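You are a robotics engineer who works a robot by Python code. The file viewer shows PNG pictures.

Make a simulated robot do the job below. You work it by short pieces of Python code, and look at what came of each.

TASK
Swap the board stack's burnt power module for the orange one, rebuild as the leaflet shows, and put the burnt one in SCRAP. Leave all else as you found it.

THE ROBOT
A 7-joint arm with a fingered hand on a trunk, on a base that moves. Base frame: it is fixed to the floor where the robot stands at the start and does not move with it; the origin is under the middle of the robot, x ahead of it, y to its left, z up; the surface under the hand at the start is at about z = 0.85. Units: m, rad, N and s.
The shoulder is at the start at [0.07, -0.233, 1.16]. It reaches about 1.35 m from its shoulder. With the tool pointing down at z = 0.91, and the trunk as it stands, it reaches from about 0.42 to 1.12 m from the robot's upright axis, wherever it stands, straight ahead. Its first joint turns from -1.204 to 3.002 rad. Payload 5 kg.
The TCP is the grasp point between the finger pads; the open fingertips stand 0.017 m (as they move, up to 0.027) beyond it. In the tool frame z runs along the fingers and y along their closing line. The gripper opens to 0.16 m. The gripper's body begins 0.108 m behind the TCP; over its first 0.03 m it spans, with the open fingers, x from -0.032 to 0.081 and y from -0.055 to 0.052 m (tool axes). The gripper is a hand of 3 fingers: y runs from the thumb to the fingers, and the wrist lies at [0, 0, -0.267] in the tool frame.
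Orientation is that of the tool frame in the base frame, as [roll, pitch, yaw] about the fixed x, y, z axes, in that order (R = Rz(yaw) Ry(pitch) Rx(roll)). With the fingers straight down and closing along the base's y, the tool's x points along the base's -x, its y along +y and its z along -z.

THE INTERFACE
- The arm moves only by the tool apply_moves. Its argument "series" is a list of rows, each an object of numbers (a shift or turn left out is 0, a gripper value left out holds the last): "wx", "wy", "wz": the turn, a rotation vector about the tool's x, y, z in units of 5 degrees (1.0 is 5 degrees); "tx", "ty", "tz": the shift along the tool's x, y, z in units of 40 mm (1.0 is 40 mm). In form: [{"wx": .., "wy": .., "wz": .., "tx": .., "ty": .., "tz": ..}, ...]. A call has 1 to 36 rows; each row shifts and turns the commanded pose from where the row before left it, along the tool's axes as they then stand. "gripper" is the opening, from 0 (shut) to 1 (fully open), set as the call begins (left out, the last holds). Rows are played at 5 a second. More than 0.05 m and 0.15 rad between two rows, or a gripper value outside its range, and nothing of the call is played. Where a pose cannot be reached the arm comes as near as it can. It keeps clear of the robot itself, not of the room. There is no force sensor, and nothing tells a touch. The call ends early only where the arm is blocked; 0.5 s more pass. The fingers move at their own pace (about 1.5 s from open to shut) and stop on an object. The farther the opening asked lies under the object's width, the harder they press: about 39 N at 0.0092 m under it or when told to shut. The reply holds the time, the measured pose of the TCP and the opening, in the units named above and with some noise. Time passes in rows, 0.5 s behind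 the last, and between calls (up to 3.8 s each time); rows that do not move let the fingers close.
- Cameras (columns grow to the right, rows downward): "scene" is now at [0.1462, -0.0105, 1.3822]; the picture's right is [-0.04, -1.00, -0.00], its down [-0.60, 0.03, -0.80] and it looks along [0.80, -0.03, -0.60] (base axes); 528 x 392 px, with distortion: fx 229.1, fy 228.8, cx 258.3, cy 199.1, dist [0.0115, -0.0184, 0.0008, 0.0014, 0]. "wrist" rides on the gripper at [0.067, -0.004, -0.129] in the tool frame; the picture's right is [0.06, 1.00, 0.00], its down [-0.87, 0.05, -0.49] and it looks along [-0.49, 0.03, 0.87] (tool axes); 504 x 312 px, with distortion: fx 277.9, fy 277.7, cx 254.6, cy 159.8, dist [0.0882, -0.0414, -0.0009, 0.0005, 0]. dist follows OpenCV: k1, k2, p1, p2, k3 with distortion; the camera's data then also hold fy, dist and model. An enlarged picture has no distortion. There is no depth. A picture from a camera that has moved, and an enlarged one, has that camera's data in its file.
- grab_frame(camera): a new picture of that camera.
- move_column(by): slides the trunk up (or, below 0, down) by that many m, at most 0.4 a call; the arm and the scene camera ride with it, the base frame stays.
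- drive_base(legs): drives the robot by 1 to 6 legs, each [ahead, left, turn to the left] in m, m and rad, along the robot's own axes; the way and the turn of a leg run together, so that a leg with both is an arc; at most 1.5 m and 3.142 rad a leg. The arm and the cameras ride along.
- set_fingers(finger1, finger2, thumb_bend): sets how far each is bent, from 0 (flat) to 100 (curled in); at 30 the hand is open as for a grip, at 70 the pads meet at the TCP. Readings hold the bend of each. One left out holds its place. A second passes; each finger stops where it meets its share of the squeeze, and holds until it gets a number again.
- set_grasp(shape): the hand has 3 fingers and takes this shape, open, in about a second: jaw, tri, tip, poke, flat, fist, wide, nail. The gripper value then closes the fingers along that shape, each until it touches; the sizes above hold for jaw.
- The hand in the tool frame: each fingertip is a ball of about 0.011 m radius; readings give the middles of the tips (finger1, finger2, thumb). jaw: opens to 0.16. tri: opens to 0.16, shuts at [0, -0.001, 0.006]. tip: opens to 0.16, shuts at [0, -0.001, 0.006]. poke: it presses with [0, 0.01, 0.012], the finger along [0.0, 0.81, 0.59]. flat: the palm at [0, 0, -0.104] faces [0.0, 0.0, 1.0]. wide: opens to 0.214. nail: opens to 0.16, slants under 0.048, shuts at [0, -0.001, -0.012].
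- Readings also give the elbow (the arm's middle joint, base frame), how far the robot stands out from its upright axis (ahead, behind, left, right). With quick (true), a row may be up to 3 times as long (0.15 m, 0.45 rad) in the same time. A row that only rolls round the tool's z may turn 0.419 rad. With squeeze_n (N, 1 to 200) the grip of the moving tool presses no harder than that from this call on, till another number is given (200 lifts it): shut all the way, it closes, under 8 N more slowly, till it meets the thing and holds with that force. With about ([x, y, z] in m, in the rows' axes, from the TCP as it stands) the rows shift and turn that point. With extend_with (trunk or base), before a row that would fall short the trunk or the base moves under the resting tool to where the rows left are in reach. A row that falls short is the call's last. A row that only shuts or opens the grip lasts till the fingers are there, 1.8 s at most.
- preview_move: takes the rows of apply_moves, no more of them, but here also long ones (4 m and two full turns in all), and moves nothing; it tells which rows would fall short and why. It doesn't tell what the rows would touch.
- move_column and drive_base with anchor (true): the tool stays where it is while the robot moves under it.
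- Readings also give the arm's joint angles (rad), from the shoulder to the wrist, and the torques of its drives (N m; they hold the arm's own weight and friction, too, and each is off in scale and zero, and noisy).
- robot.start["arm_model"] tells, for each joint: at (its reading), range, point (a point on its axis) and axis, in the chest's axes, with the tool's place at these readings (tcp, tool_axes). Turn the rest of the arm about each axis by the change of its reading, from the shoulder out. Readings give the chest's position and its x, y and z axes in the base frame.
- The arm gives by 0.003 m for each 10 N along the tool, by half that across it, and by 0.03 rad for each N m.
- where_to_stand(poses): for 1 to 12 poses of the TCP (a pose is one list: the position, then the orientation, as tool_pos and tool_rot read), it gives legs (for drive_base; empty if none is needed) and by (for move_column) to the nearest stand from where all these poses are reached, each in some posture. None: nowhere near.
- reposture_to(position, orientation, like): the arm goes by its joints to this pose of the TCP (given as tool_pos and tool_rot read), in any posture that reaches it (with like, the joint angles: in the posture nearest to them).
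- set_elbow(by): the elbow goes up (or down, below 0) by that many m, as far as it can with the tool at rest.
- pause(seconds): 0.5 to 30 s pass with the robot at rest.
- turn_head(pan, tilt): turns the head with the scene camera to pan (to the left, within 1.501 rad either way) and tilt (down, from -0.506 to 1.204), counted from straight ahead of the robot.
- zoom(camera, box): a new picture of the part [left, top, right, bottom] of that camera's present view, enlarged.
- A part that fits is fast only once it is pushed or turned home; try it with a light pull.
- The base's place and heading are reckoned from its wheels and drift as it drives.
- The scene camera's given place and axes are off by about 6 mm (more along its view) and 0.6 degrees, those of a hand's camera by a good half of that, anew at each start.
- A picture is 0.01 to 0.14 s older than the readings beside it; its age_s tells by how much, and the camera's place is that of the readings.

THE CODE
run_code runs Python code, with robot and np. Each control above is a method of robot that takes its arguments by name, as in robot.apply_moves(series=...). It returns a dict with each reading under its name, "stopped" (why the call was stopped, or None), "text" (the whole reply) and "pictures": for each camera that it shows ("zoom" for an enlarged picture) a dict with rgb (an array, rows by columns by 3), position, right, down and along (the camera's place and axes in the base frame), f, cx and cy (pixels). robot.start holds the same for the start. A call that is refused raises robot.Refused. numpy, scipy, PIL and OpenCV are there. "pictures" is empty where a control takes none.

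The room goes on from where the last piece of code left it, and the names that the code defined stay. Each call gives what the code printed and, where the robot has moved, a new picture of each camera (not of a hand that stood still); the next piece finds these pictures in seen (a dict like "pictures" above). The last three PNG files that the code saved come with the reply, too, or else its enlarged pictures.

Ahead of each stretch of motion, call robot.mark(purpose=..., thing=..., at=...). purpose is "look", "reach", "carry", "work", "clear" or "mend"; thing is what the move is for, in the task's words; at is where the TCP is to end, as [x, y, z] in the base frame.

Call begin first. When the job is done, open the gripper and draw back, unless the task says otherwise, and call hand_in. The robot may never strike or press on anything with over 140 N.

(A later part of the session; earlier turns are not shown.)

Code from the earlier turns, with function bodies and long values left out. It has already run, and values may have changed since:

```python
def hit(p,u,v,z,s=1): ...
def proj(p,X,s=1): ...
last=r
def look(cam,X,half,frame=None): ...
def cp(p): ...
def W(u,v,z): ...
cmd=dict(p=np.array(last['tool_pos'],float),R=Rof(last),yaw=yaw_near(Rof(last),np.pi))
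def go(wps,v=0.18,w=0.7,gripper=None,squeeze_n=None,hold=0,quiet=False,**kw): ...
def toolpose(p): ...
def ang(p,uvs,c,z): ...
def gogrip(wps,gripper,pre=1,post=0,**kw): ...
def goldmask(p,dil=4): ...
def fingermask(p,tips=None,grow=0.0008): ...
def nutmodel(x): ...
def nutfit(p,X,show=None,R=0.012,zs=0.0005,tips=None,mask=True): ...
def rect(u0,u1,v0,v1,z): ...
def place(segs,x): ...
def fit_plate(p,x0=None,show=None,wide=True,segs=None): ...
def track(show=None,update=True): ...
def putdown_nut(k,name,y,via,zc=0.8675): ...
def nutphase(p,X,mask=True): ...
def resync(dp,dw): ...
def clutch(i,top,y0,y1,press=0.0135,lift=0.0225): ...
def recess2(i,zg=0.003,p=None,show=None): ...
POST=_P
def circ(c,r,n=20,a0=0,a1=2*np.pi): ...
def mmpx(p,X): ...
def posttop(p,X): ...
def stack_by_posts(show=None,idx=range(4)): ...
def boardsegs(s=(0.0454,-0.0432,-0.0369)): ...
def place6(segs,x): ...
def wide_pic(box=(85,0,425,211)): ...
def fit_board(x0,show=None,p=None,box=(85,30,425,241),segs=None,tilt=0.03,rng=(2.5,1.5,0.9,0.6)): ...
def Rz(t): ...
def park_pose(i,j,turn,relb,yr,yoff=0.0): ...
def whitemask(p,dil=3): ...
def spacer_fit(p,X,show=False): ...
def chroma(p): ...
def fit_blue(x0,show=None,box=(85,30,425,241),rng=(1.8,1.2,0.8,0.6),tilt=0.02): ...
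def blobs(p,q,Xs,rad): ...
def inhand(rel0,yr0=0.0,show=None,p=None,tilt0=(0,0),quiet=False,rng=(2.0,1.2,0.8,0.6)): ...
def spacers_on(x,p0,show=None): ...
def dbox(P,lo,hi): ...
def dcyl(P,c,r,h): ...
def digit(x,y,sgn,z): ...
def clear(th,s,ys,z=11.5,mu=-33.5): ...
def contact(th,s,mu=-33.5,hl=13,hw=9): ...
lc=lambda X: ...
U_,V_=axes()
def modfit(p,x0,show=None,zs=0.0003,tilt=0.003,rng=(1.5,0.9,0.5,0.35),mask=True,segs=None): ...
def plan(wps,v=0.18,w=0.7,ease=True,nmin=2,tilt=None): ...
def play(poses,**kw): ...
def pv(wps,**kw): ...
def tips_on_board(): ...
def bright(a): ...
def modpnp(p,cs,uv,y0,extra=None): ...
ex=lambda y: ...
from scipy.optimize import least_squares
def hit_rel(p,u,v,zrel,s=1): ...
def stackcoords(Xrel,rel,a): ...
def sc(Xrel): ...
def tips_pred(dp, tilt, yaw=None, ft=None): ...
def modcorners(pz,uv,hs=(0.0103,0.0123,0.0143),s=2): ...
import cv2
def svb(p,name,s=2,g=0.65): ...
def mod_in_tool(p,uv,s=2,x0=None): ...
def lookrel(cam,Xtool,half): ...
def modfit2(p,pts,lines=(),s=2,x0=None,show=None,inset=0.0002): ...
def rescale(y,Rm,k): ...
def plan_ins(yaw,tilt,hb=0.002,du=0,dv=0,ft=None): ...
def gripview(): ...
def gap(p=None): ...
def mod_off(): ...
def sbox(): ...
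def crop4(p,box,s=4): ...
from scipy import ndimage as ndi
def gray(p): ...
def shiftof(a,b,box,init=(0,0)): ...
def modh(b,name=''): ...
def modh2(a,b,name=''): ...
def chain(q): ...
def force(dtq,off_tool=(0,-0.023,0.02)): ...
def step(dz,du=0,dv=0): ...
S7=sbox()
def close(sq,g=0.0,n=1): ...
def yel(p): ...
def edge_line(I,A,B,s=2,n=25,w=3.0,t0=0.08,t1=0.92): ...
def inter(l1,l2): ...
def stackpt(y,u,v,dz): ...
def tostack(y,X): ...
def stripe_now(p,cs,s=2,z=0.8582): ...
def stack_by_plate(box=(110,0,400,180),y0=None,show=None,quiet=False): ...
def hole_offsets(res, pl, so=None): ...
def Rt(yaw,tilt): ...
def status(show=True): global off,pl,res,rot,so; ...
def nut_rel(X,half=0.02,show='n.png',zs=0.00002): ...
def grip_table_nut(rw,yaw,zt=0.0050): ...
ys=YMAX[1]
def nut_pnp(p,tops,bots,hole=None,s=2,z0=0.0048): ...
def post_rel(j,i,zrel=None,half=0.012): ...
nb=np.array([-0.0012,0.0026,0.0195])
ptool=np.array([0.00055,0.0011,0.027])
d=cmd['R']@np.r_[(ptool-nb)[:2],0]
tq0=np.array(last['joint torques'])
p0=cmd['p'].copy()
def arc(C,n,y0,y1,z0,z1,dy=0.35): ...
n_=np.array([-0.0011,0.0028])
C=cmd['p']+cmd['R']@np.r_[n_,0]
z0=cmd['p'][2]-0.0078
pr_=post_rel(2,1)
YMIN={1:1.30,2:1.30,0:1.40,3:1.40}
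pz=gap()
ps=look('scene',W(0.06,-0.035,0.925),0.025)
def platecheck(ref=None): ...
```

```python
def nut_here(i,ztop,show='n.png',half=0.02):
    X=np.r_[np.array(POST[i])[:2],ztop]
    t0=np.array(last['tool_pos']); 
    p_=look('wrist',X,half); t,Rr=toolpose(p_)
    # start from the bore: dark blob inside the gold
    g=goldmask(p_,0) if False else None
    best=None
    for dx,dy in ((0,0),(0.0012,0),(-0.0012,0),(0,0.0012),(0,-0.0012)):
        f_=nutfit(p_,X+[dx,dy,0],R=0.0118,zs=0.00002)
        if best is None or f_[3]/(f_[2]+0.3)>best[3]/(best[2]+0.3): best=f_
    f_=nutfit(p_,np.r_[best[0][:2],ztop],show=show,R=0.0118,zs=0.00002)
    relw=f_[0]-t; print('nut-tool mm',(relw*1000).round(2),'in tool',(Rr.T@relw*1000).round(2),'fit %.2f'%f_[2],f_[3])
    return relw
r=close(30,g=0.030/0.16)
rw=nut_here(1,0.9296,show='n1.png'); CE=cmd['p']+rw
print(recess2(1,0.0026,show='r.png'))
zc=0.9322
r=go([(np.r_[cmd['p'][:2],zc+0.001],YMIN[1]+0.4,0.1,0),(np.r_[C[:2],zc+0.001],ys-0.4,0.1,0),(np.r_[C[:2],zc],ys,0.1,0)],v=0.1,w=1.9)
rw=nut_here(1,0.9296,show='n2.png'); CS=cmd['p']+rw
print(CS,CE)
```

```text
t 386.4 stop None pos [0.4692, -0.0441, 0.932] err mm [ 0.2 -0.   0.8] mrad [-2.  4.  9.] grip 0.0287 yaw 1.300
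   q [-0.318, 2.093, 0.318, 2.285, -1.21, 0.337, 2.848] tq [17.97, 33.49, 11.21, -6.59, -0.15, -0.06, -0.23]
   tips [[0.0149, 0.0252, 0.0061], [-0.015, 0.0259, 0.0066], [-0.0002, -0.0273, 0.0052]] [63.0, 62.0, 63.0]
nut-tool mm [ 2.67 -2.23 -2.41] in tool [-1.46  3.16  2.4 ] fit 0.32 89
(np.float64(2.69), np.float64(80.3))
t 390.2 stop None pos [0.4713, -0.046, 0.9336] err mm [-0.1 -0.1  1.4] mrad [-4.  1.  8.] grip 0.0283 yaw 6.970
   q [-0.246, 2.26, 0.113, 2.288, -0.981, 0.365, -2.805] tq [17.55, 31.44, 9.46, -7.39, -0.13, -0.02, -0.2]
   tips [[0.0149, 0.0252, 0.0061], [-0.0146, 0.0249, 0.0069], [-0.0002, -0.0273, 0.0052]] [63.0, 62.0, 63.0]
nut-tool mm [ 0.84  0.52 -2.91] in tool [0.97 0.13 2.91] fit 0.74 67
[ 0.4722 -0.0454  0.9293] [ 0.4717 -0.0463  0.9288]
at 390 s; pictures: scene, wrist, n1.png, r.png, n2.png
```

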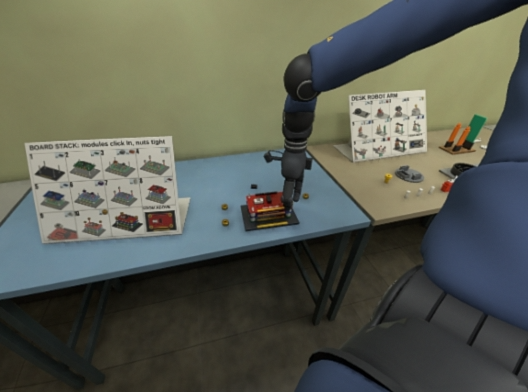

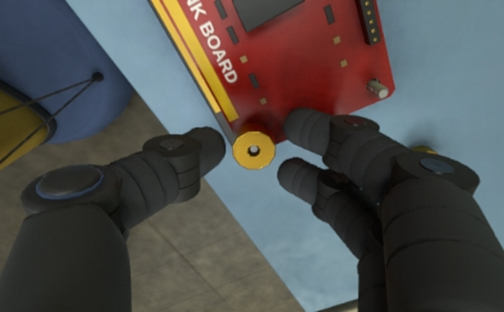

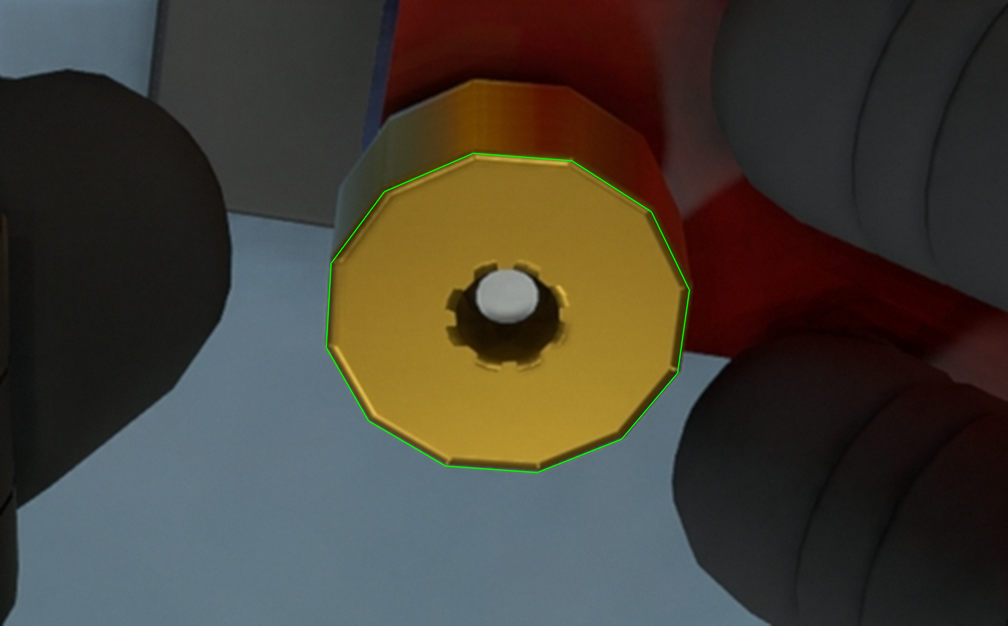

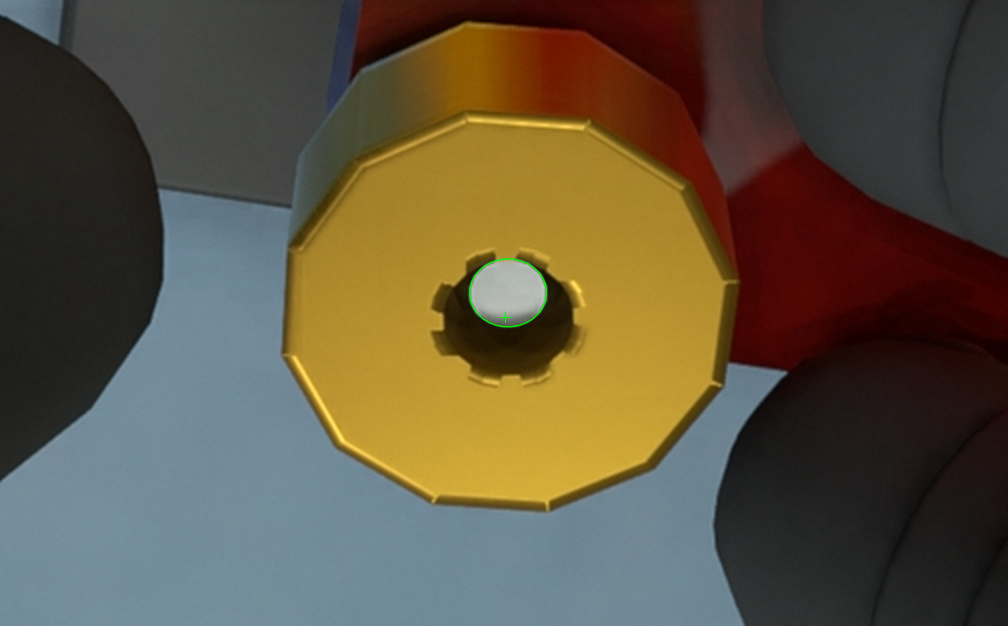

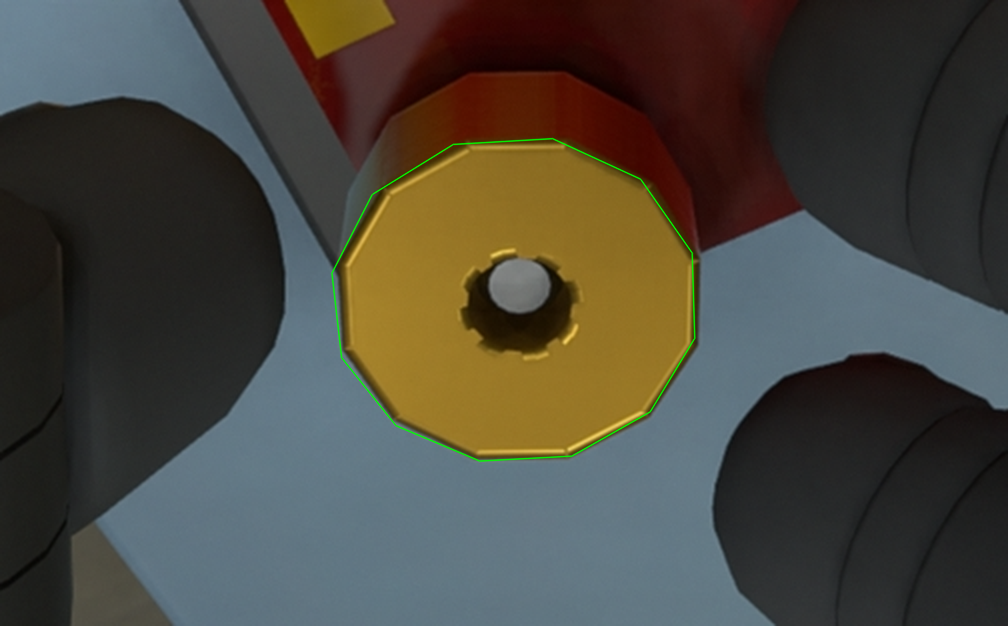

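```python
C1=np.array([0.4718,-0.0458])
def stroke(C,y0,y1,z0,z1,sq=7.5,w=1.9,CE=None):
    CE=C if CE is None else CE
    r=gogrip([(np.r_[C[:2],z0],y0-0.15,0.1,0),(np.r_[CE[:2],z1],y1,0.1,0)],gripper=0,squeeze_n=sq,v=0.1,w=w)
    print('   F',force(np.array(last['joint torques'])-tq0,(0,0,0.01)).round(1))
def rewind(C,y1,z,lift=0.001,g=0.030):
    y0=cmd['yaw']; p0=cmd['p'].copy()
    r=gogrip([(np.r_[p0[:2],max(z,p0[2])+lift],y0+0.4,0.1,0),(np.r_[C[:2],z+lift],y1-0.4,0.1,0),(np.r_[C[:2],z],y1,0.1,0)],gripper=g/0.16,squeeze_n=30,v=0.1,w=1.9)
tq0=np.array(last['joint torques'])
stroke(C1,ys,YMIN[1],0.9322,0.9316)
rewind(C1,ys,0.9320)
print(recess2(1,0.0018,show='r1.png'))
stroke(C1,ys,YMIN[1],0.9320,0.9314)
print(recess2(1,0.0009,show='r2.png'))
```

```text
t 394.8 stop None pos [0.4704, -0.0469, 0.9321] err mm [-1.4 -1.1  0.5] mrad [-3.  1. -5.] grip 0.0103 yaw 1.300
   q [-0.321, 2.087, 0.323, 2.279, -1.216, 0.333, 2.852] tq [18.36, 33.63, 12.53, -7.21, 0.95, -0.21, -0.18]
   tips [[0.0148, 0.0128, 0.0061], [-0.0158, 0.0128, 0.0076], [-0.0003, -0.0198, 0.0054]] [69.0, 69.0, 66.0]
   F [-3.   0.9  3.1]
t 399.6 stop None pos [0.4713, -0.0467, 0.9341] err mm [-0.5 -0.9  2.1] mrad [ 3. -1.  7.] grip 0.03 yaw 6.970
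   q [-0.244, 2.255, 0.119, 2.286, -0.986, 0.368, -2.805] tq [18.11, 31.39, 9.29, -6.91, -0.24, 0.0, -0.17]
   tips [[0.015, 0.0245, 0.0059], [-0.0152, 0.025, 0.0064], [-0.0005, -0.0268, 0.005]] [63.0, 63.0, 63.0]
(np.float64(2.04), np.float64(29.4))
t 404.2 stop None pos [0.4709, -0.0465, 0.933] err mm [-0.9 -0.7  1.6] mrad [-6.  0.  0.] grip 0.0123 yaw 1.300
   q [-0.325, 2.082, 0.332, 2.283, -1.225, 0.326, 2.852] tq [19.01, 34.43, 12.34, -7.35, 0.61, -0.37, -0.23]
   tips [[0.0151, 0.013, 0.0064], [-0.0147, 0.0135, 0.0063], [0.0005, -0.0199, 0.0054]] [69.0, 69.0, 66.0]
   F [-1.9  1.2  4.2]
(np.float64(1.31), np.float64(81.1))
at 404 s; pictures: scene, wrist, r1.png, r2.png
```

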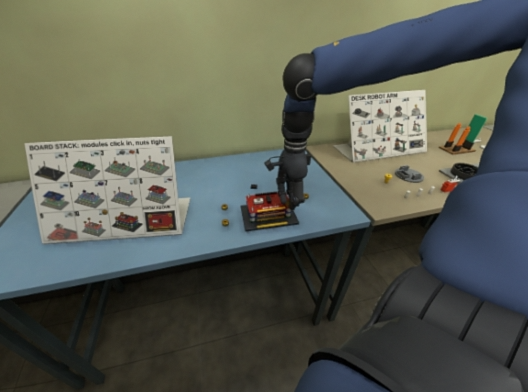

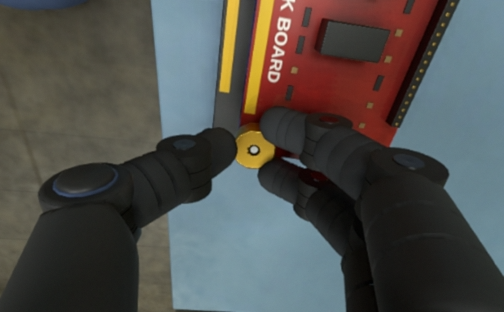

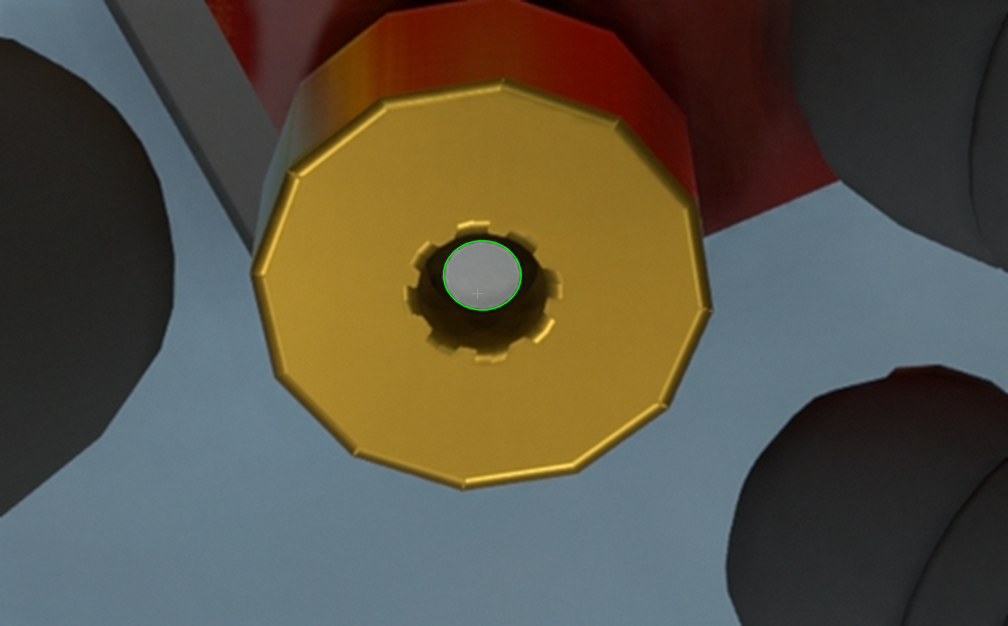

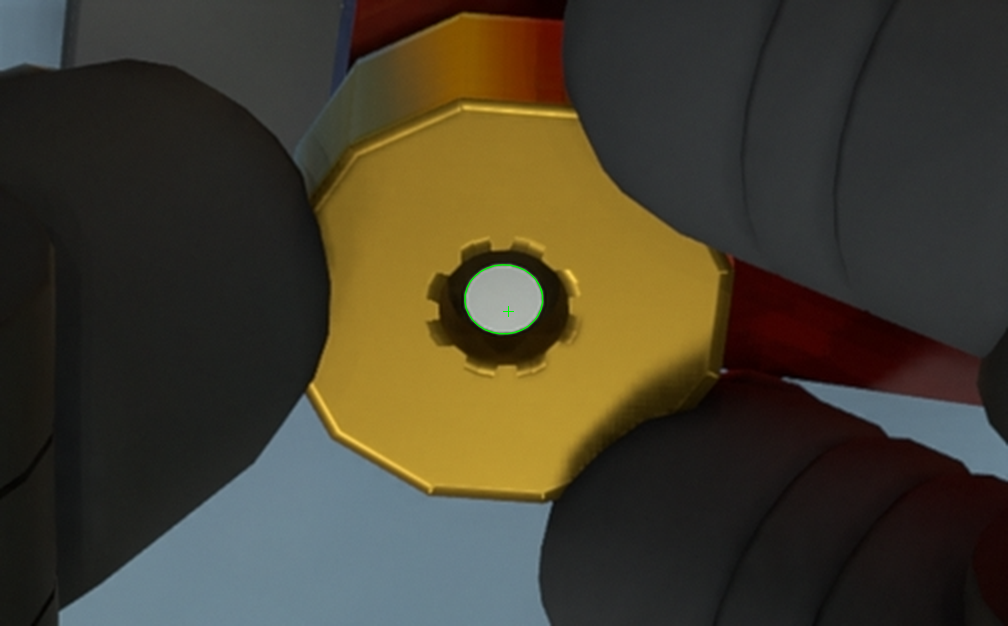

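```python
rewind(C1,5.3,0.9320)
print(recess2(1,0.001,show='r1.png'))
rw=nut_here(1,0.9279,show='n1.png')
tq0=np.array(last['joint torques'])
Cn=C1+0.0004*U_[:2]
stroke(Cn,5.3,5.3-np.radians(110),0.9320,0.9317,sq=8,w=1.2)
print(recess2(1,0.0007,show='r2.png'))
```

```text
t 408.1 stop None pos [0.471, -0.0477, 0.9347] err mm [-0.8 -1.9  2.7] mrad [-3. -1.  9.] grip 0.0301 yaw 5.300
   q [-0.265, 2.192, 0.187, 2.283, -1.073, 0.356, -1.147] tq [17.87, 32.69, 10.13, -6.9, -0.25, -0.06, -0.15]
   tips [[0.0155, 0.0254, 0.0061], [-0.0148, 0.0255, 0.0079], [-0.0001, -0.0268, 0.005]] [63.0, 62.0, 63.0]
(np.float64(1.62), np.float64(79.4))
nut-tool mm [ 0.23 -0.98 -6.5 ] in tool [0.93 0.34 6.5 ] fit 0.59 86
t 411.2 stop None pos [0.4719, -0.0481, 0.9338] err mm [ 0.2 -1.9  2.1] mrad [-0. -1. -2.] grip 0.011 yaw 3.380
   q [-0.286, 2.129, 0.255, 2.283, -1.152, 0.34, 0.775] tq [16.65, 33.79, 9.85, -4.75, -0.66, 0.66, -0.15]
   tips [[0.0155, 0.013, 0.0062], [-0.0152, 0.0121, 0.0069], [-0.0002, -0.0199, 0.0049]] [69.0, 69.0, 65.0]
   F [ 0.6 -3.   0.3]
(np.float64(0.21), np.float64(61.7))
at 411 s; pictures: scene, wrist, r1.png, n1.png, r2.png
```

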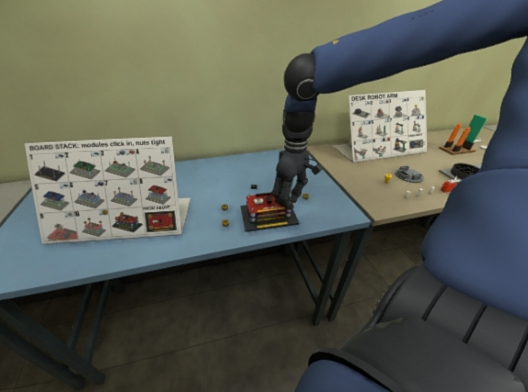

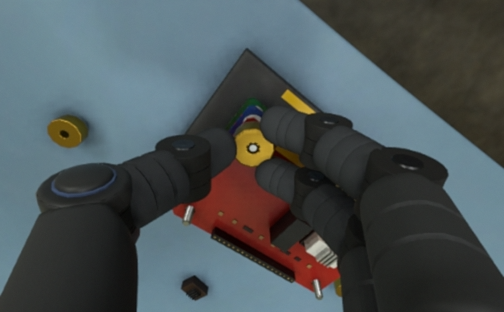

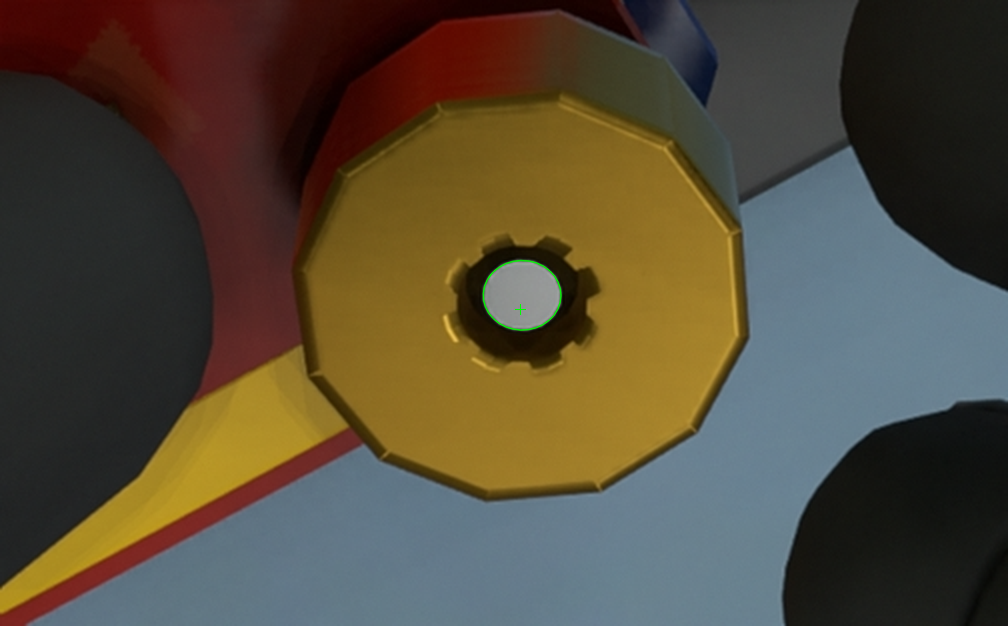

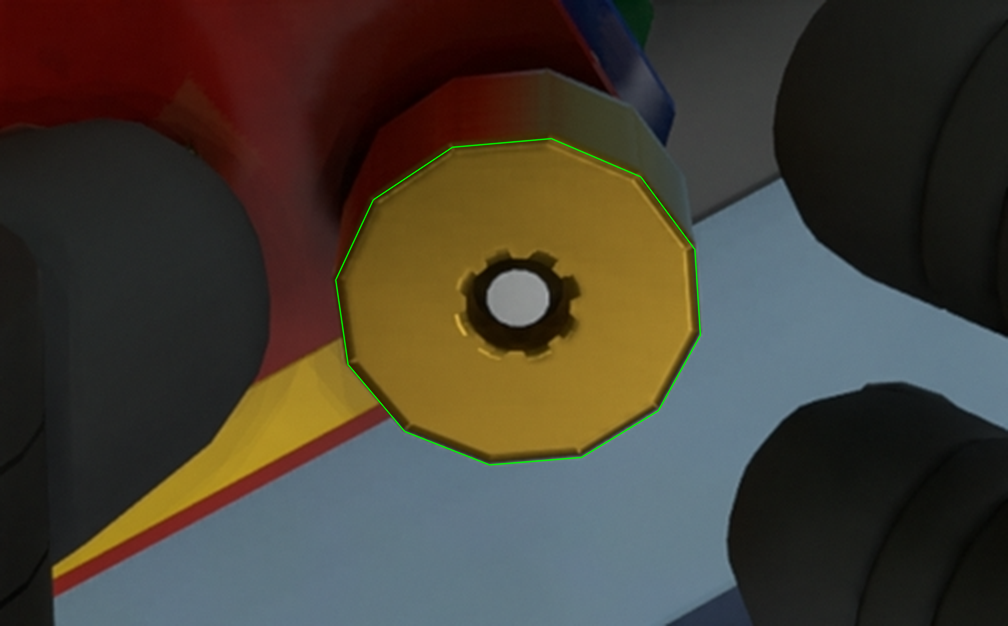

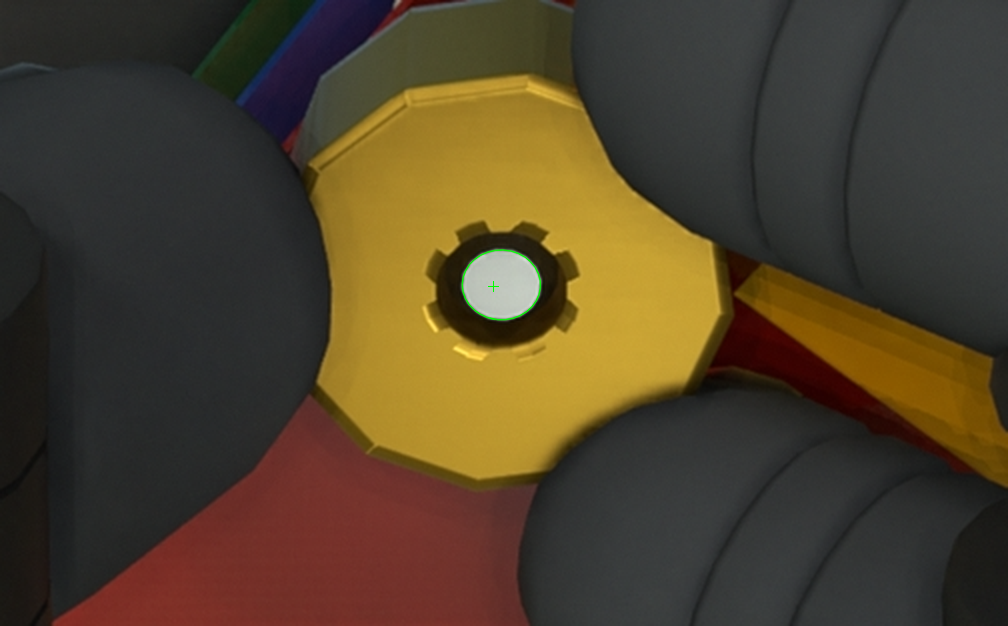

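```python
def turn(deg,dz=0.0,w=0.9,sq=None,d=None):
    p=cmd['p']+[0,0,dz]+(0 if d is None else d)
    r=go([(p,cmd['yaw']-np.radians(deg),0.1,0)],v=0.1,w=w,squeeze_n=sq)
    print('   F',force(np.array(last['joint torques'])-tq0,(0,0,0.01)).round(1),'tq7',last['joint torques'][6])
g0=gap()
turn(50,-0.0002,d=0.0008*V_)
print(recess2(1,0.0005,show='r2.png'))
g1=gap()
cv2.imwrite('cmp.png',np.hstack([g0['rgb'][:,:,::-1],g1['rgb'][:,:,::-1]]))
s_=platecheck()
```

```text
t 412.8 stop None pos [0.4722, -0.0485, 0.934] err mm [-0.2 -2.   2.5] mrad [-3. -3.  5.] grip 0.0109 yaw 2.507
   q [-0.3, 2.114, 0.281, 2.281, -1.178, 0.335, 1.641] tq [17.4, 33.52, 11.7, -7.46, 0.73, -0.3, -0.17]
   tips [[0.0155, 0.013, 0.0062], [-0.0146, 0.0119, 0.0069], [0.0001, -0.0208, 0.0052]] [69.0, 69.0, 66.0]
   F [-2.6  1.4 -0.2] tq7 -0.17
(np.float64(1.36), np.float64(16.7))
plate px: front-left [-1.7   1.42] front-right [-2.58  1.34] stripe end [-2.2   1.47] (2.5 px/mm right, 1.5 px/mm toward me)
at 413 s; pictures: scene, wrist, r2.png, cmp.png
```

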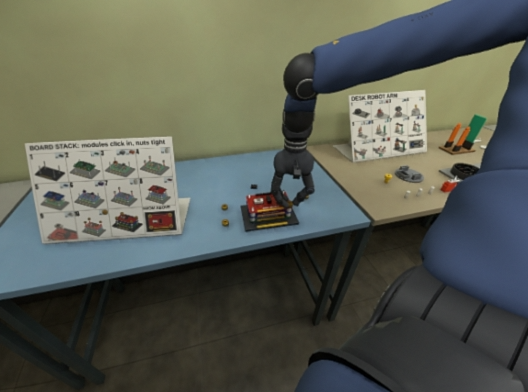

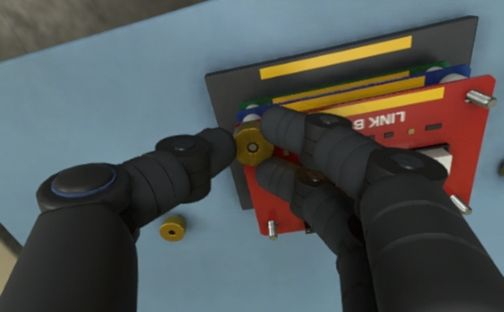

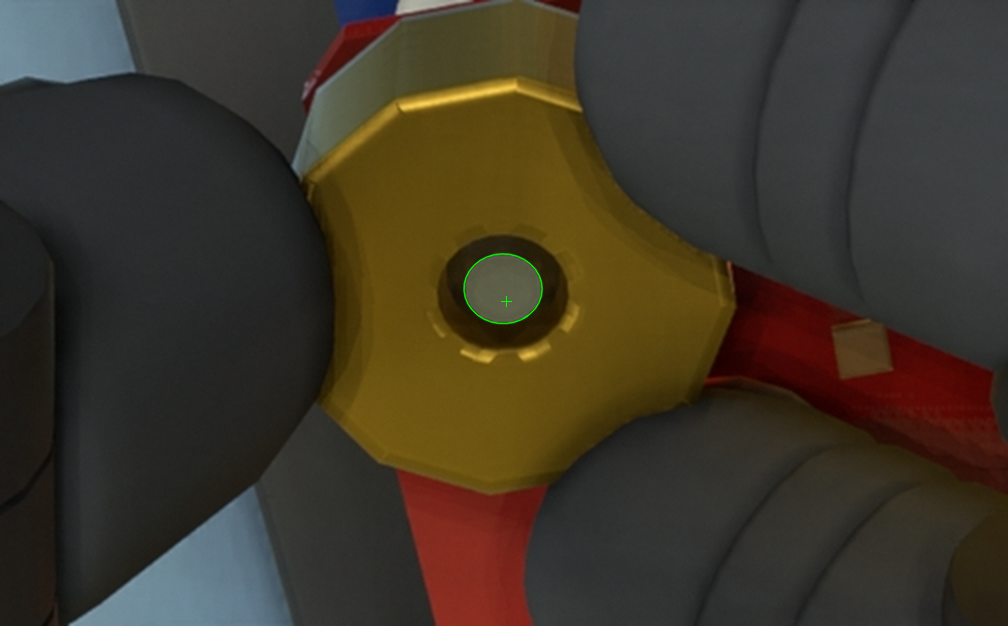

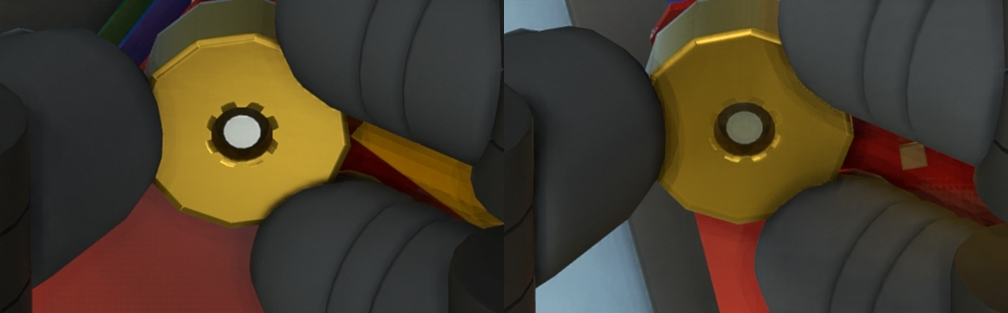

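```python
turn(45,0,d=0.0006*U_-0.0003*V_)
print(recess2(1,0.0005,show='r2.png'))
g2=gap()
cv2.imwrite('cmp.png',np.hstack([g1['rgb'][:,:,::-1],g2['rgb'][:,:,::-1]]))
s_=platecheck()
```

```text
t 414.4 stop None pos [0.4707, -0.0481, 0.9352] err mm [-1.2 -1.2  3.7] mrad [0. 4. 3.] grip 0.0104 yaw 1.722
   q [-0.312, 2.091, 0.312, 2.276, -1.211, 0.339, 2.419] tq [18.55, 34.2, 11.63, -8.18, -0.41, -0.81, -0.18]
   tips [[0.0155, 0.013, 0.0062], [-0.0149, 0.0119, 0.0063], [-0.0003, -0.0197, 0.0054]] [69.0, 69.0, 66.0]
   F [0.9 2.4 2.3] tq7 -0.18
(np.float64(0.85), np.float64(61.8))
plate px: front-left [-1.32 -0.22] front-right [-1.7  -0.33] stripe end [-1.76 -0.21] (2.5 px/mm right, 1.5 px/mm toward me)
at 414 s; pictures: scene, wrist, r2.png, cmp.png
```

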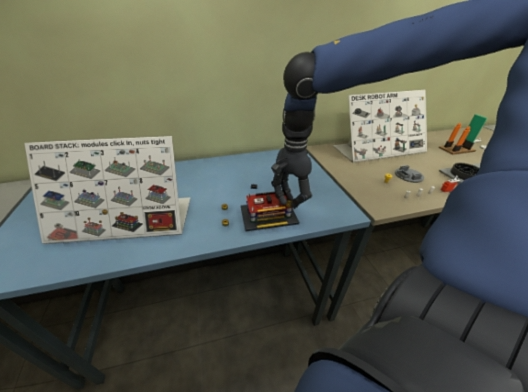

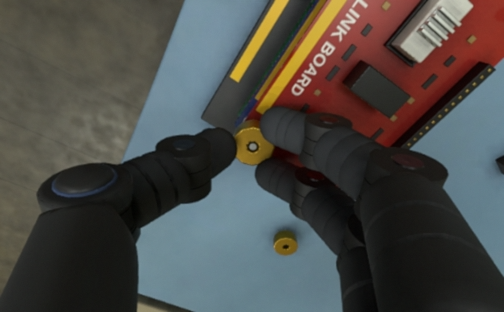

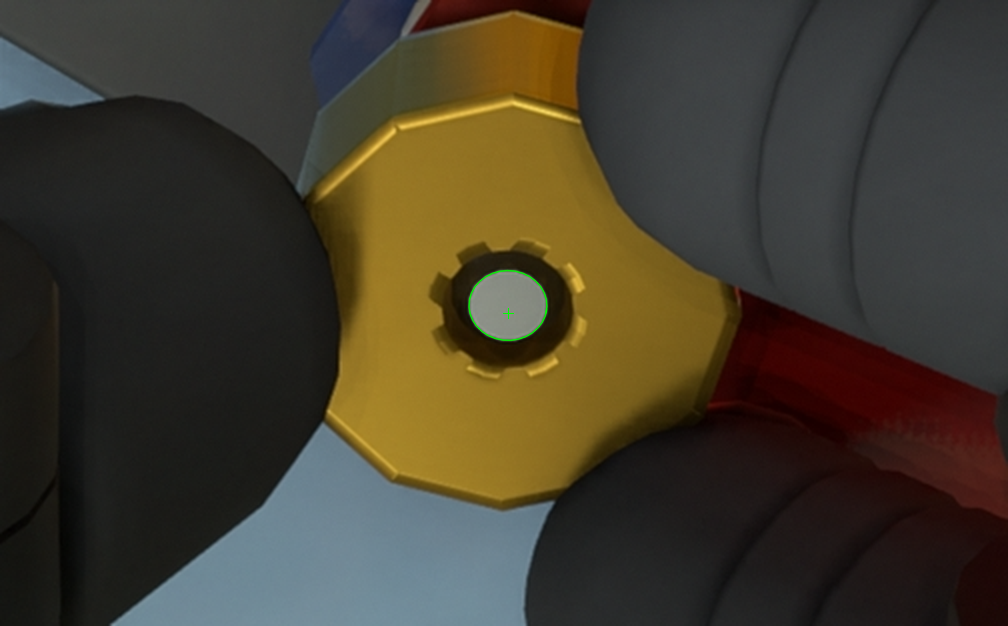

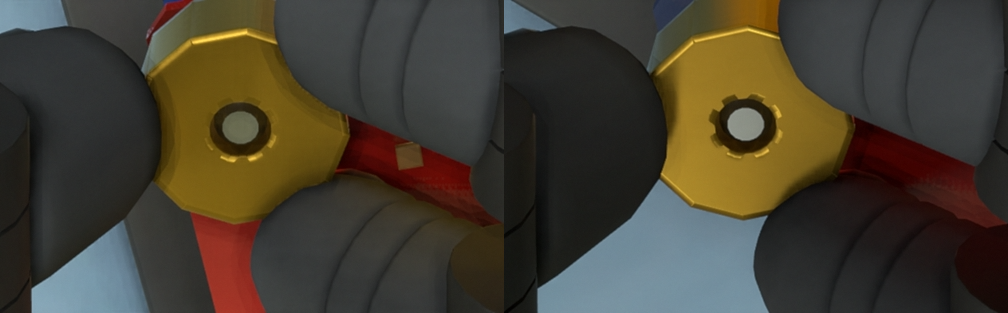

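```python
turn(24,0,d=-0.0004*U_-0.0008*V_)
print(recess2(1,0.0005,show='r2.png'))
g3=gap()
cv2.imwrite('cmp.png',np.hstack([g2['rgb'][:,:,::-1],g3['rgb'][:,:,::-1]]))
ps=look('scene',W(0.06,-0.035,0.92),0.025); svb(ps,'s1.png',2,g=0.8)
```

```text
t 415.5 stop None pos [0.4702, -0.0476, 0.935] err mm [-1.1 -1.3  3.5] mrad [-3.  5.  8.] grip 0.0105 yaw 1.303
   q [-0.321, 2.087, 0.325, 2.276, -1.222, 0.339, 2.834] tq [17.28, 33.93, 11.56, -6.87, 0.67, -0.24, -0.17]
   tips [[0.0155, 0.013, 0.0062], [-0.015, 0.0129, 0.0062], [-0.0003, -0.0197, 0.0054]] [69.0, 69.0, 66.0]
   F [-2.5  1.  -0.2] tq7 -0.17
(np.float64(0.57), np.float64(42.3))
at 415 s; pictures: scene, wrist, r2.png, cmp.png, s1.png
```

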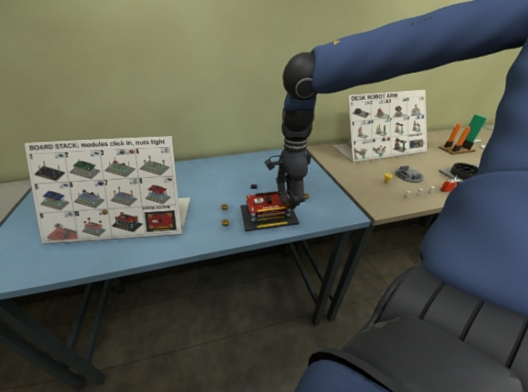

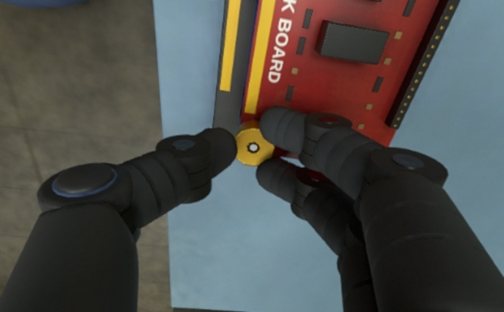

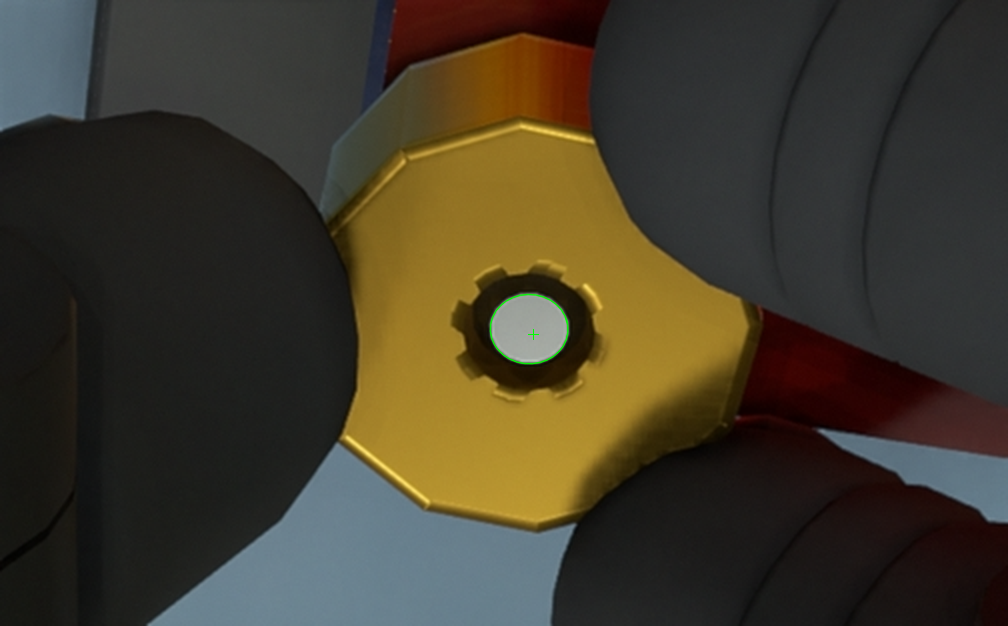

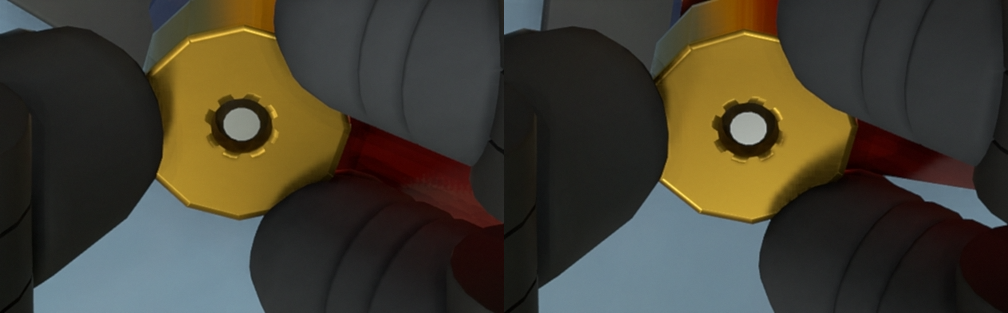

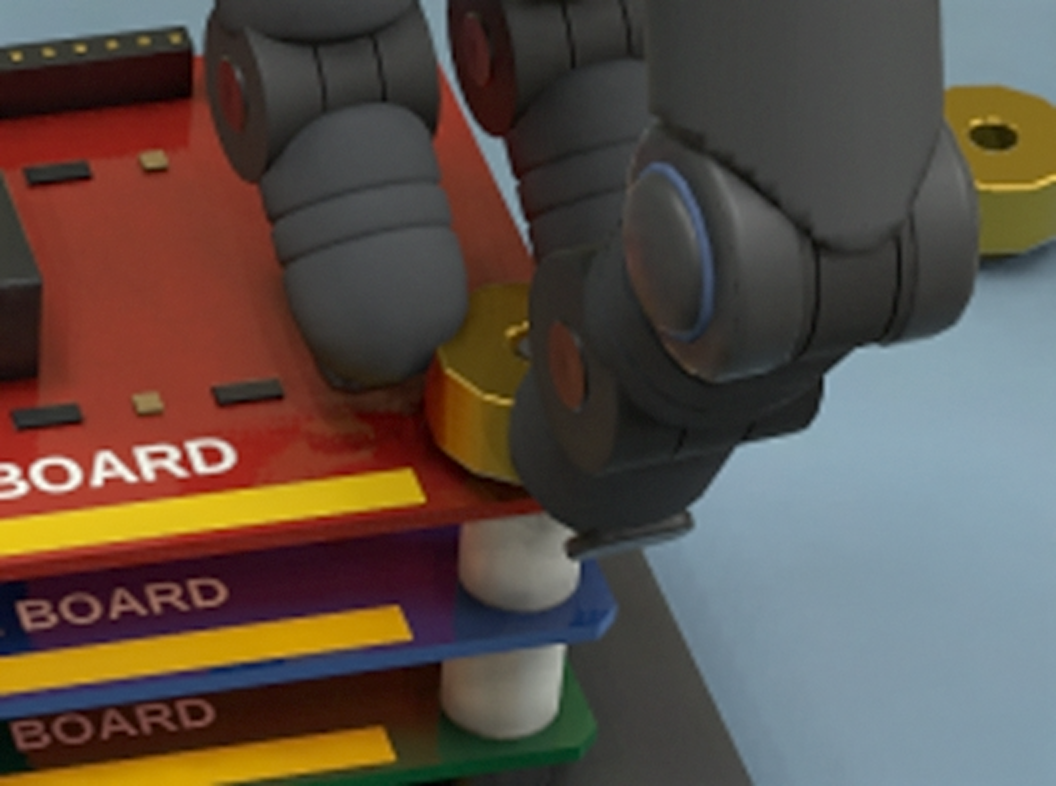

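```python
names=['N0','N1','pc','G0','G1','T2','T0_','a2','b2','pn','SC0','SC1']
ims=[]
for n_ in names:
    p_=globals()[n_]; im=cv2.resize(p_['rgb'],(336,208))[:,:,::-1].copy(); cv2.putText(im,n_,(5,20),cv2.FONT_HERSHEY_SIMPLEX,0.6,(255,255,255),2); ims.append(im)
cv2.imwrite('old.png',np.vstack([np.hstack(ims[i:i+3]) for i in range(0,12,3)]))
```

```text
at 415 s; pictures: old.png
```

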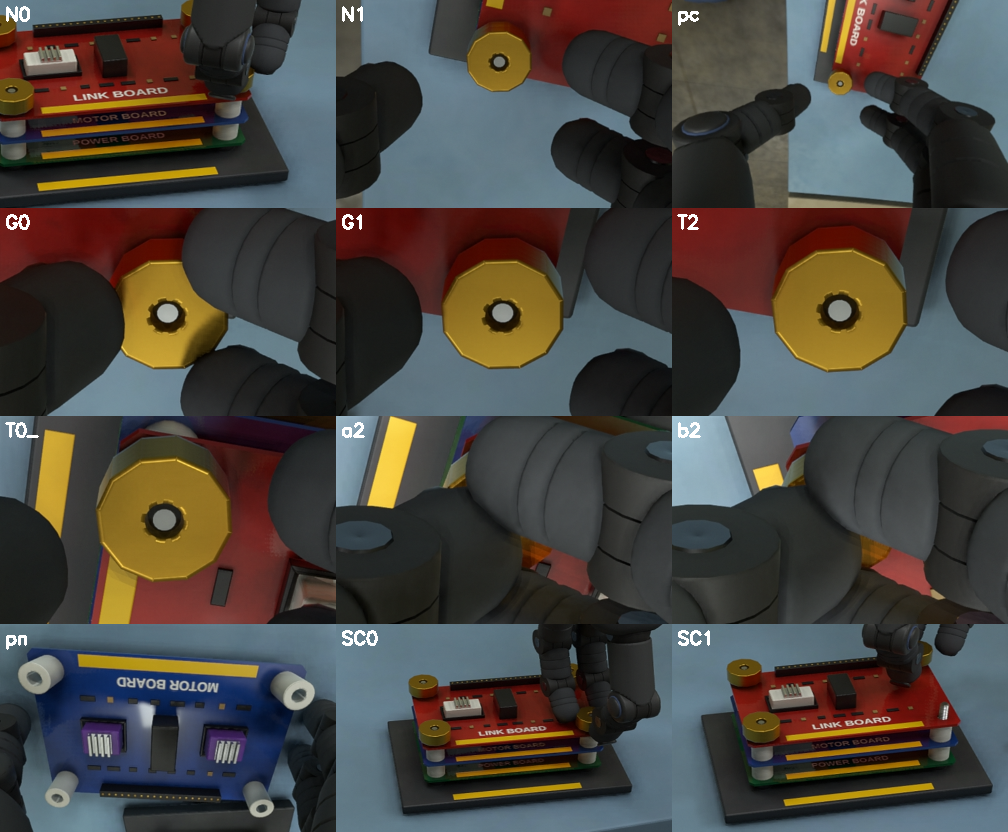

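```python
def bore_gauge(p,c0=None,show=None):
    q=cp(p); im=p['rgb'].astype(float); G=im.mean(2); Y=(im[...,0]+im[...,1])/2-im[...,2]
    # tip: grey blob enclosed by gold
    gold=ndi.binary_opening((Y>30)&(im[...,1]>0.6*im[...,0]),iterations=1)
    lab,n=ndi.label(~gold); best=None
    ppm=q['f']/abs((0.9269-q['position'][2])/q['along'][2])*0.001
    for k in range(1,n+1):
        m=lab==k; A=m.sum()
        if 20*ppm**2<A<60*ppm**2 and not(m[0].any() or m[-1].any() or m[:,0].any() or m[:,-1].any()):
            best=m
    if best is None and c0 is None: return None
    cy,cx=ndi.center_of_mass(best) if c0 is None else c0[::-1]
    z=0.9269
    def circle(I,c,r,sign,w):
        X=hit(q,c[0],c[1],z)
        for it in range(4):
            pts=[]
            for a in np.radians(np.arange(0,360,5)):
                rs=np.linspace(r-w,r+w,21); P=np.array([np.array(proj(q,X+[rr*np.cos(a),rr*np.sin(a),0],1)).ravel()[:2] for rr in rs])
                pr=ndi.map_coordinates(I,[P[:,1],P[:,0]],order=1); g=sign*np.gradient(pr)
                if g.max()<0.6: continue
                k=g.argmax(); gg=np.maximum(g-0.5*g.max(),0); gg[np.abs(np.arange(21)-k)>5]=0
                rr=(gg@rs)/gg.sum(); pts.append(X[:2]+rr*np.array([np.cos(a),np.sin(a)]))
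            pts=np.array(pts)
            sol=least_squares(lambda y:(np.linalg.norm(pts-y[:2],axis=1)-y[2])*1000,[X[0],X[1],r],x_scale=0.001,loss='cauchy',f_scale=0.04)
            X=np.r_[sol.x[:2],z]; c=np.array(proj(q,X,1)).ravel()[:2]; w=max(w*0.6,0.0004)
        return X,sol.x[2]
    Xb,rb=circle(np.log(np.maximum(im[...,0],0)+15)*40,(cx,cy),0.00325,1,0.0006)
    Xt,rt=circle(im[...,2],(cx,cy-1.0*ppm*0.4),0.002,-1,0.0011)
    v=Xb-q['position']; h=v[:2]/np.linalg.norm(v[:2]); tan=np.linalg.norm(v[:2])/abs(v[2])
    d=(Xb-Xt)[:2]; dep=d@h/tan; side=d[0]*h[1]-d[1]*h[0]
    if show:
        o=cv2.resize(p['rgb'],None,fx=2,fy=2,interpolation=cv2.INTER_CUBIC)[:,:,::-1].copy()
        for X,r in ((Xb,rb),(Xt,rt)):
            P=np.array([np.array(proj(q,X+[r*np.cos(a),r*np.sin(a),0],2)).ravel()[:2] for a in np.linspace(0,6.284,40)])
            cv2.polylines(o,[(P*8).astype(np.int32)],True,(0,255,0),1,cv2.LINE_AA,3)
        cv2.imwrite(show,o)
    print('bore gauge: depth %.2f mm, side %.2f, r bore %.2f tip %.2f'%(dep*1000,side*1000,rb*1000,rt*1000))
    return dep,Xb
for n_ in ('T0_','T2','G1','N1','g0','g1','g2','g3'):
    print(n_,end=' '); 
    try: bore_gauge(globals()[n_],show='bg.png' if n_=='g3' else ('bg0.png' if n_=='T0_' else None))
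    except Exception as e: print('fail',e)
```

```text
T0_ bore gauge: depth 0.66 mm, side -0.01, r bore 3.33 tip 2.01
T2 bore gauge: depth 0.66 mm, side -0.00, r bore 3.33 tip 2.01
G1 bore gauge: depth 1.47 mm, side -0.01, r bore 3.35 tip 2.03
N1 fail 'cam'
g0 bore gauge: depth 0.64 mm, side 0.01, r bore 3.31 tip 2.02
g1 bore gauge: depth 0.52 mm, side 0.01, r bore 3.32 tip 1.99
g2 bore gauge: depth 0.46 mm, side 0.01, r bore 3.33 tip 2.01
g3 bore gauge: depth 0.44 mm, side 0.00, r bore 3.34 tip 2.02
at 415 s; pictures: bg0.png, bg.png
```

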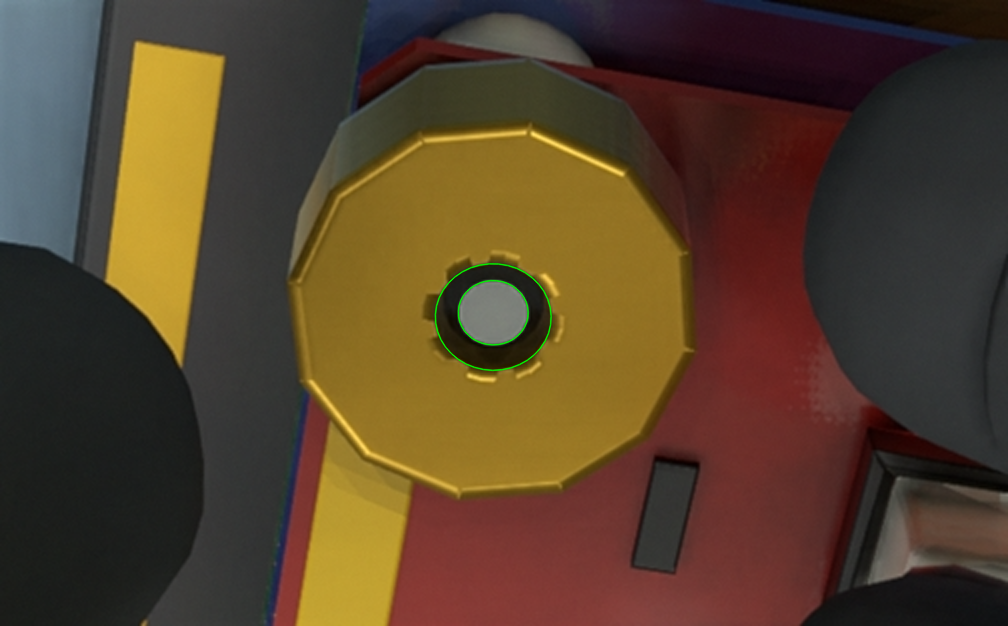

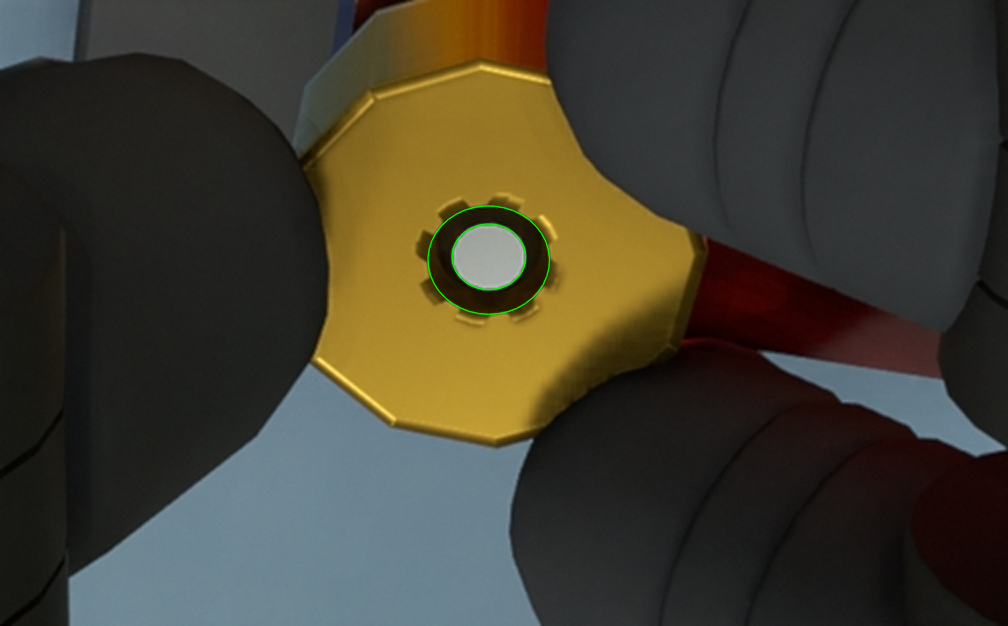

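```python
def gauge(i=None,show=None):
    p=gap(); d=bore_gauge(p,show=show)
    t,Rr=toolpose(p)
    X=d[1]; ph=nutphase(p,np.r_[X[:2],0.9269+d[0]])
    return p,d,ph
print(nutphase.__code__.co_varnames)
Cn=np.array([0.4716,-0.0466])
rewind(Cn,4.75,0.9318)
g4,d,ph=gauge(); print(ph, recess2(1,0.0005))
t,Rr=toolpose(g4); print('nut in tool',Rr.T@(d[1]-t)*1000)
tq0=np.array(last['joint torques'])
stroke(Cn,4.75,4.75-np.radians(70),0.9318,0.9317,sq=8,w=0.9)
g5,d,ph=gauge(); print(ph, recess2(1,0.0005))
cv2.imwrite('cmp.png',np.hstack([g4['rgb'][:,:,::-1],g5['rgb'][:,:,::-1]]))
```

```text
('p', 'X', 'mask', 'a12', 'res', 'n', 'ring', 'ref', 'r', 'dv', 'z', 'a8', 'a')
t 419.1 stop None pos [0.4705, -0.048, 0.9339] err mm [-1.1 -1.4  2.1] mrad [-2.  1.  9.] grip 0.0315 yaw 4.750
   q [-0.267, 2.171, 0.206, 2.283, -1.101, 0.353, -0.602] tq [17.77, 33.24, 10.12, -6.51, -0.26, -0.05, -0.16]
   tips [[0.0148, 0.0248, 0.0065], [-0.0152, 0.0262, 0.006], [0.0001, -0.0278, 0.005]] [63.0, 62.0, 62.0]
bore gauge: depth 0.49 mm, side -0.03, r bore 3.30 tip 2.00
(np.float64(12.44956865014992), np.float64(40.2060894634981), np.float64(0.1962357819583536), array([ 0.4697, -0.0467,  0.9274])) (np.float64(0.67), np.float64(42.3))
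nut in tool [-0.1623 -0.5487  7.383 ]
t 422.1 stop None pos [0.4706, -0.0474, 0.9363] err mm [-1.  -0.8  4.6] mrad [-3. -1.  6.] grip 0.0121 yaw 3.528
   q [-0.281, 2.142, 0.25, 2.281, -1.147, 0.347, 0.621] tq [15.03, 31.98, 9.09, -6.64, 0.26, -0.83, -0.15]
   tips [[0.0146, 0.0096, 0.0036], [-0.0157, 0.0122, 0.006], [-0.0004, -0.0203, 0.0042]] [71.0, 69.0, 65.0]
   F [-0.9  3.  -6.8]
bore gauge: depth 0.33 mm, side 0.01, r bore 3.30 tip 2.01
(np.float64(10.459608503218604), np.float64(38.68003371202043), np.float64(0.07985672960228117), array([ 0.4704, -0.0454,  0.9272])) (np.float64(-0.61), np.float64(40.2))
at 422 s; pictures: scene, wrist, cmp.png
```

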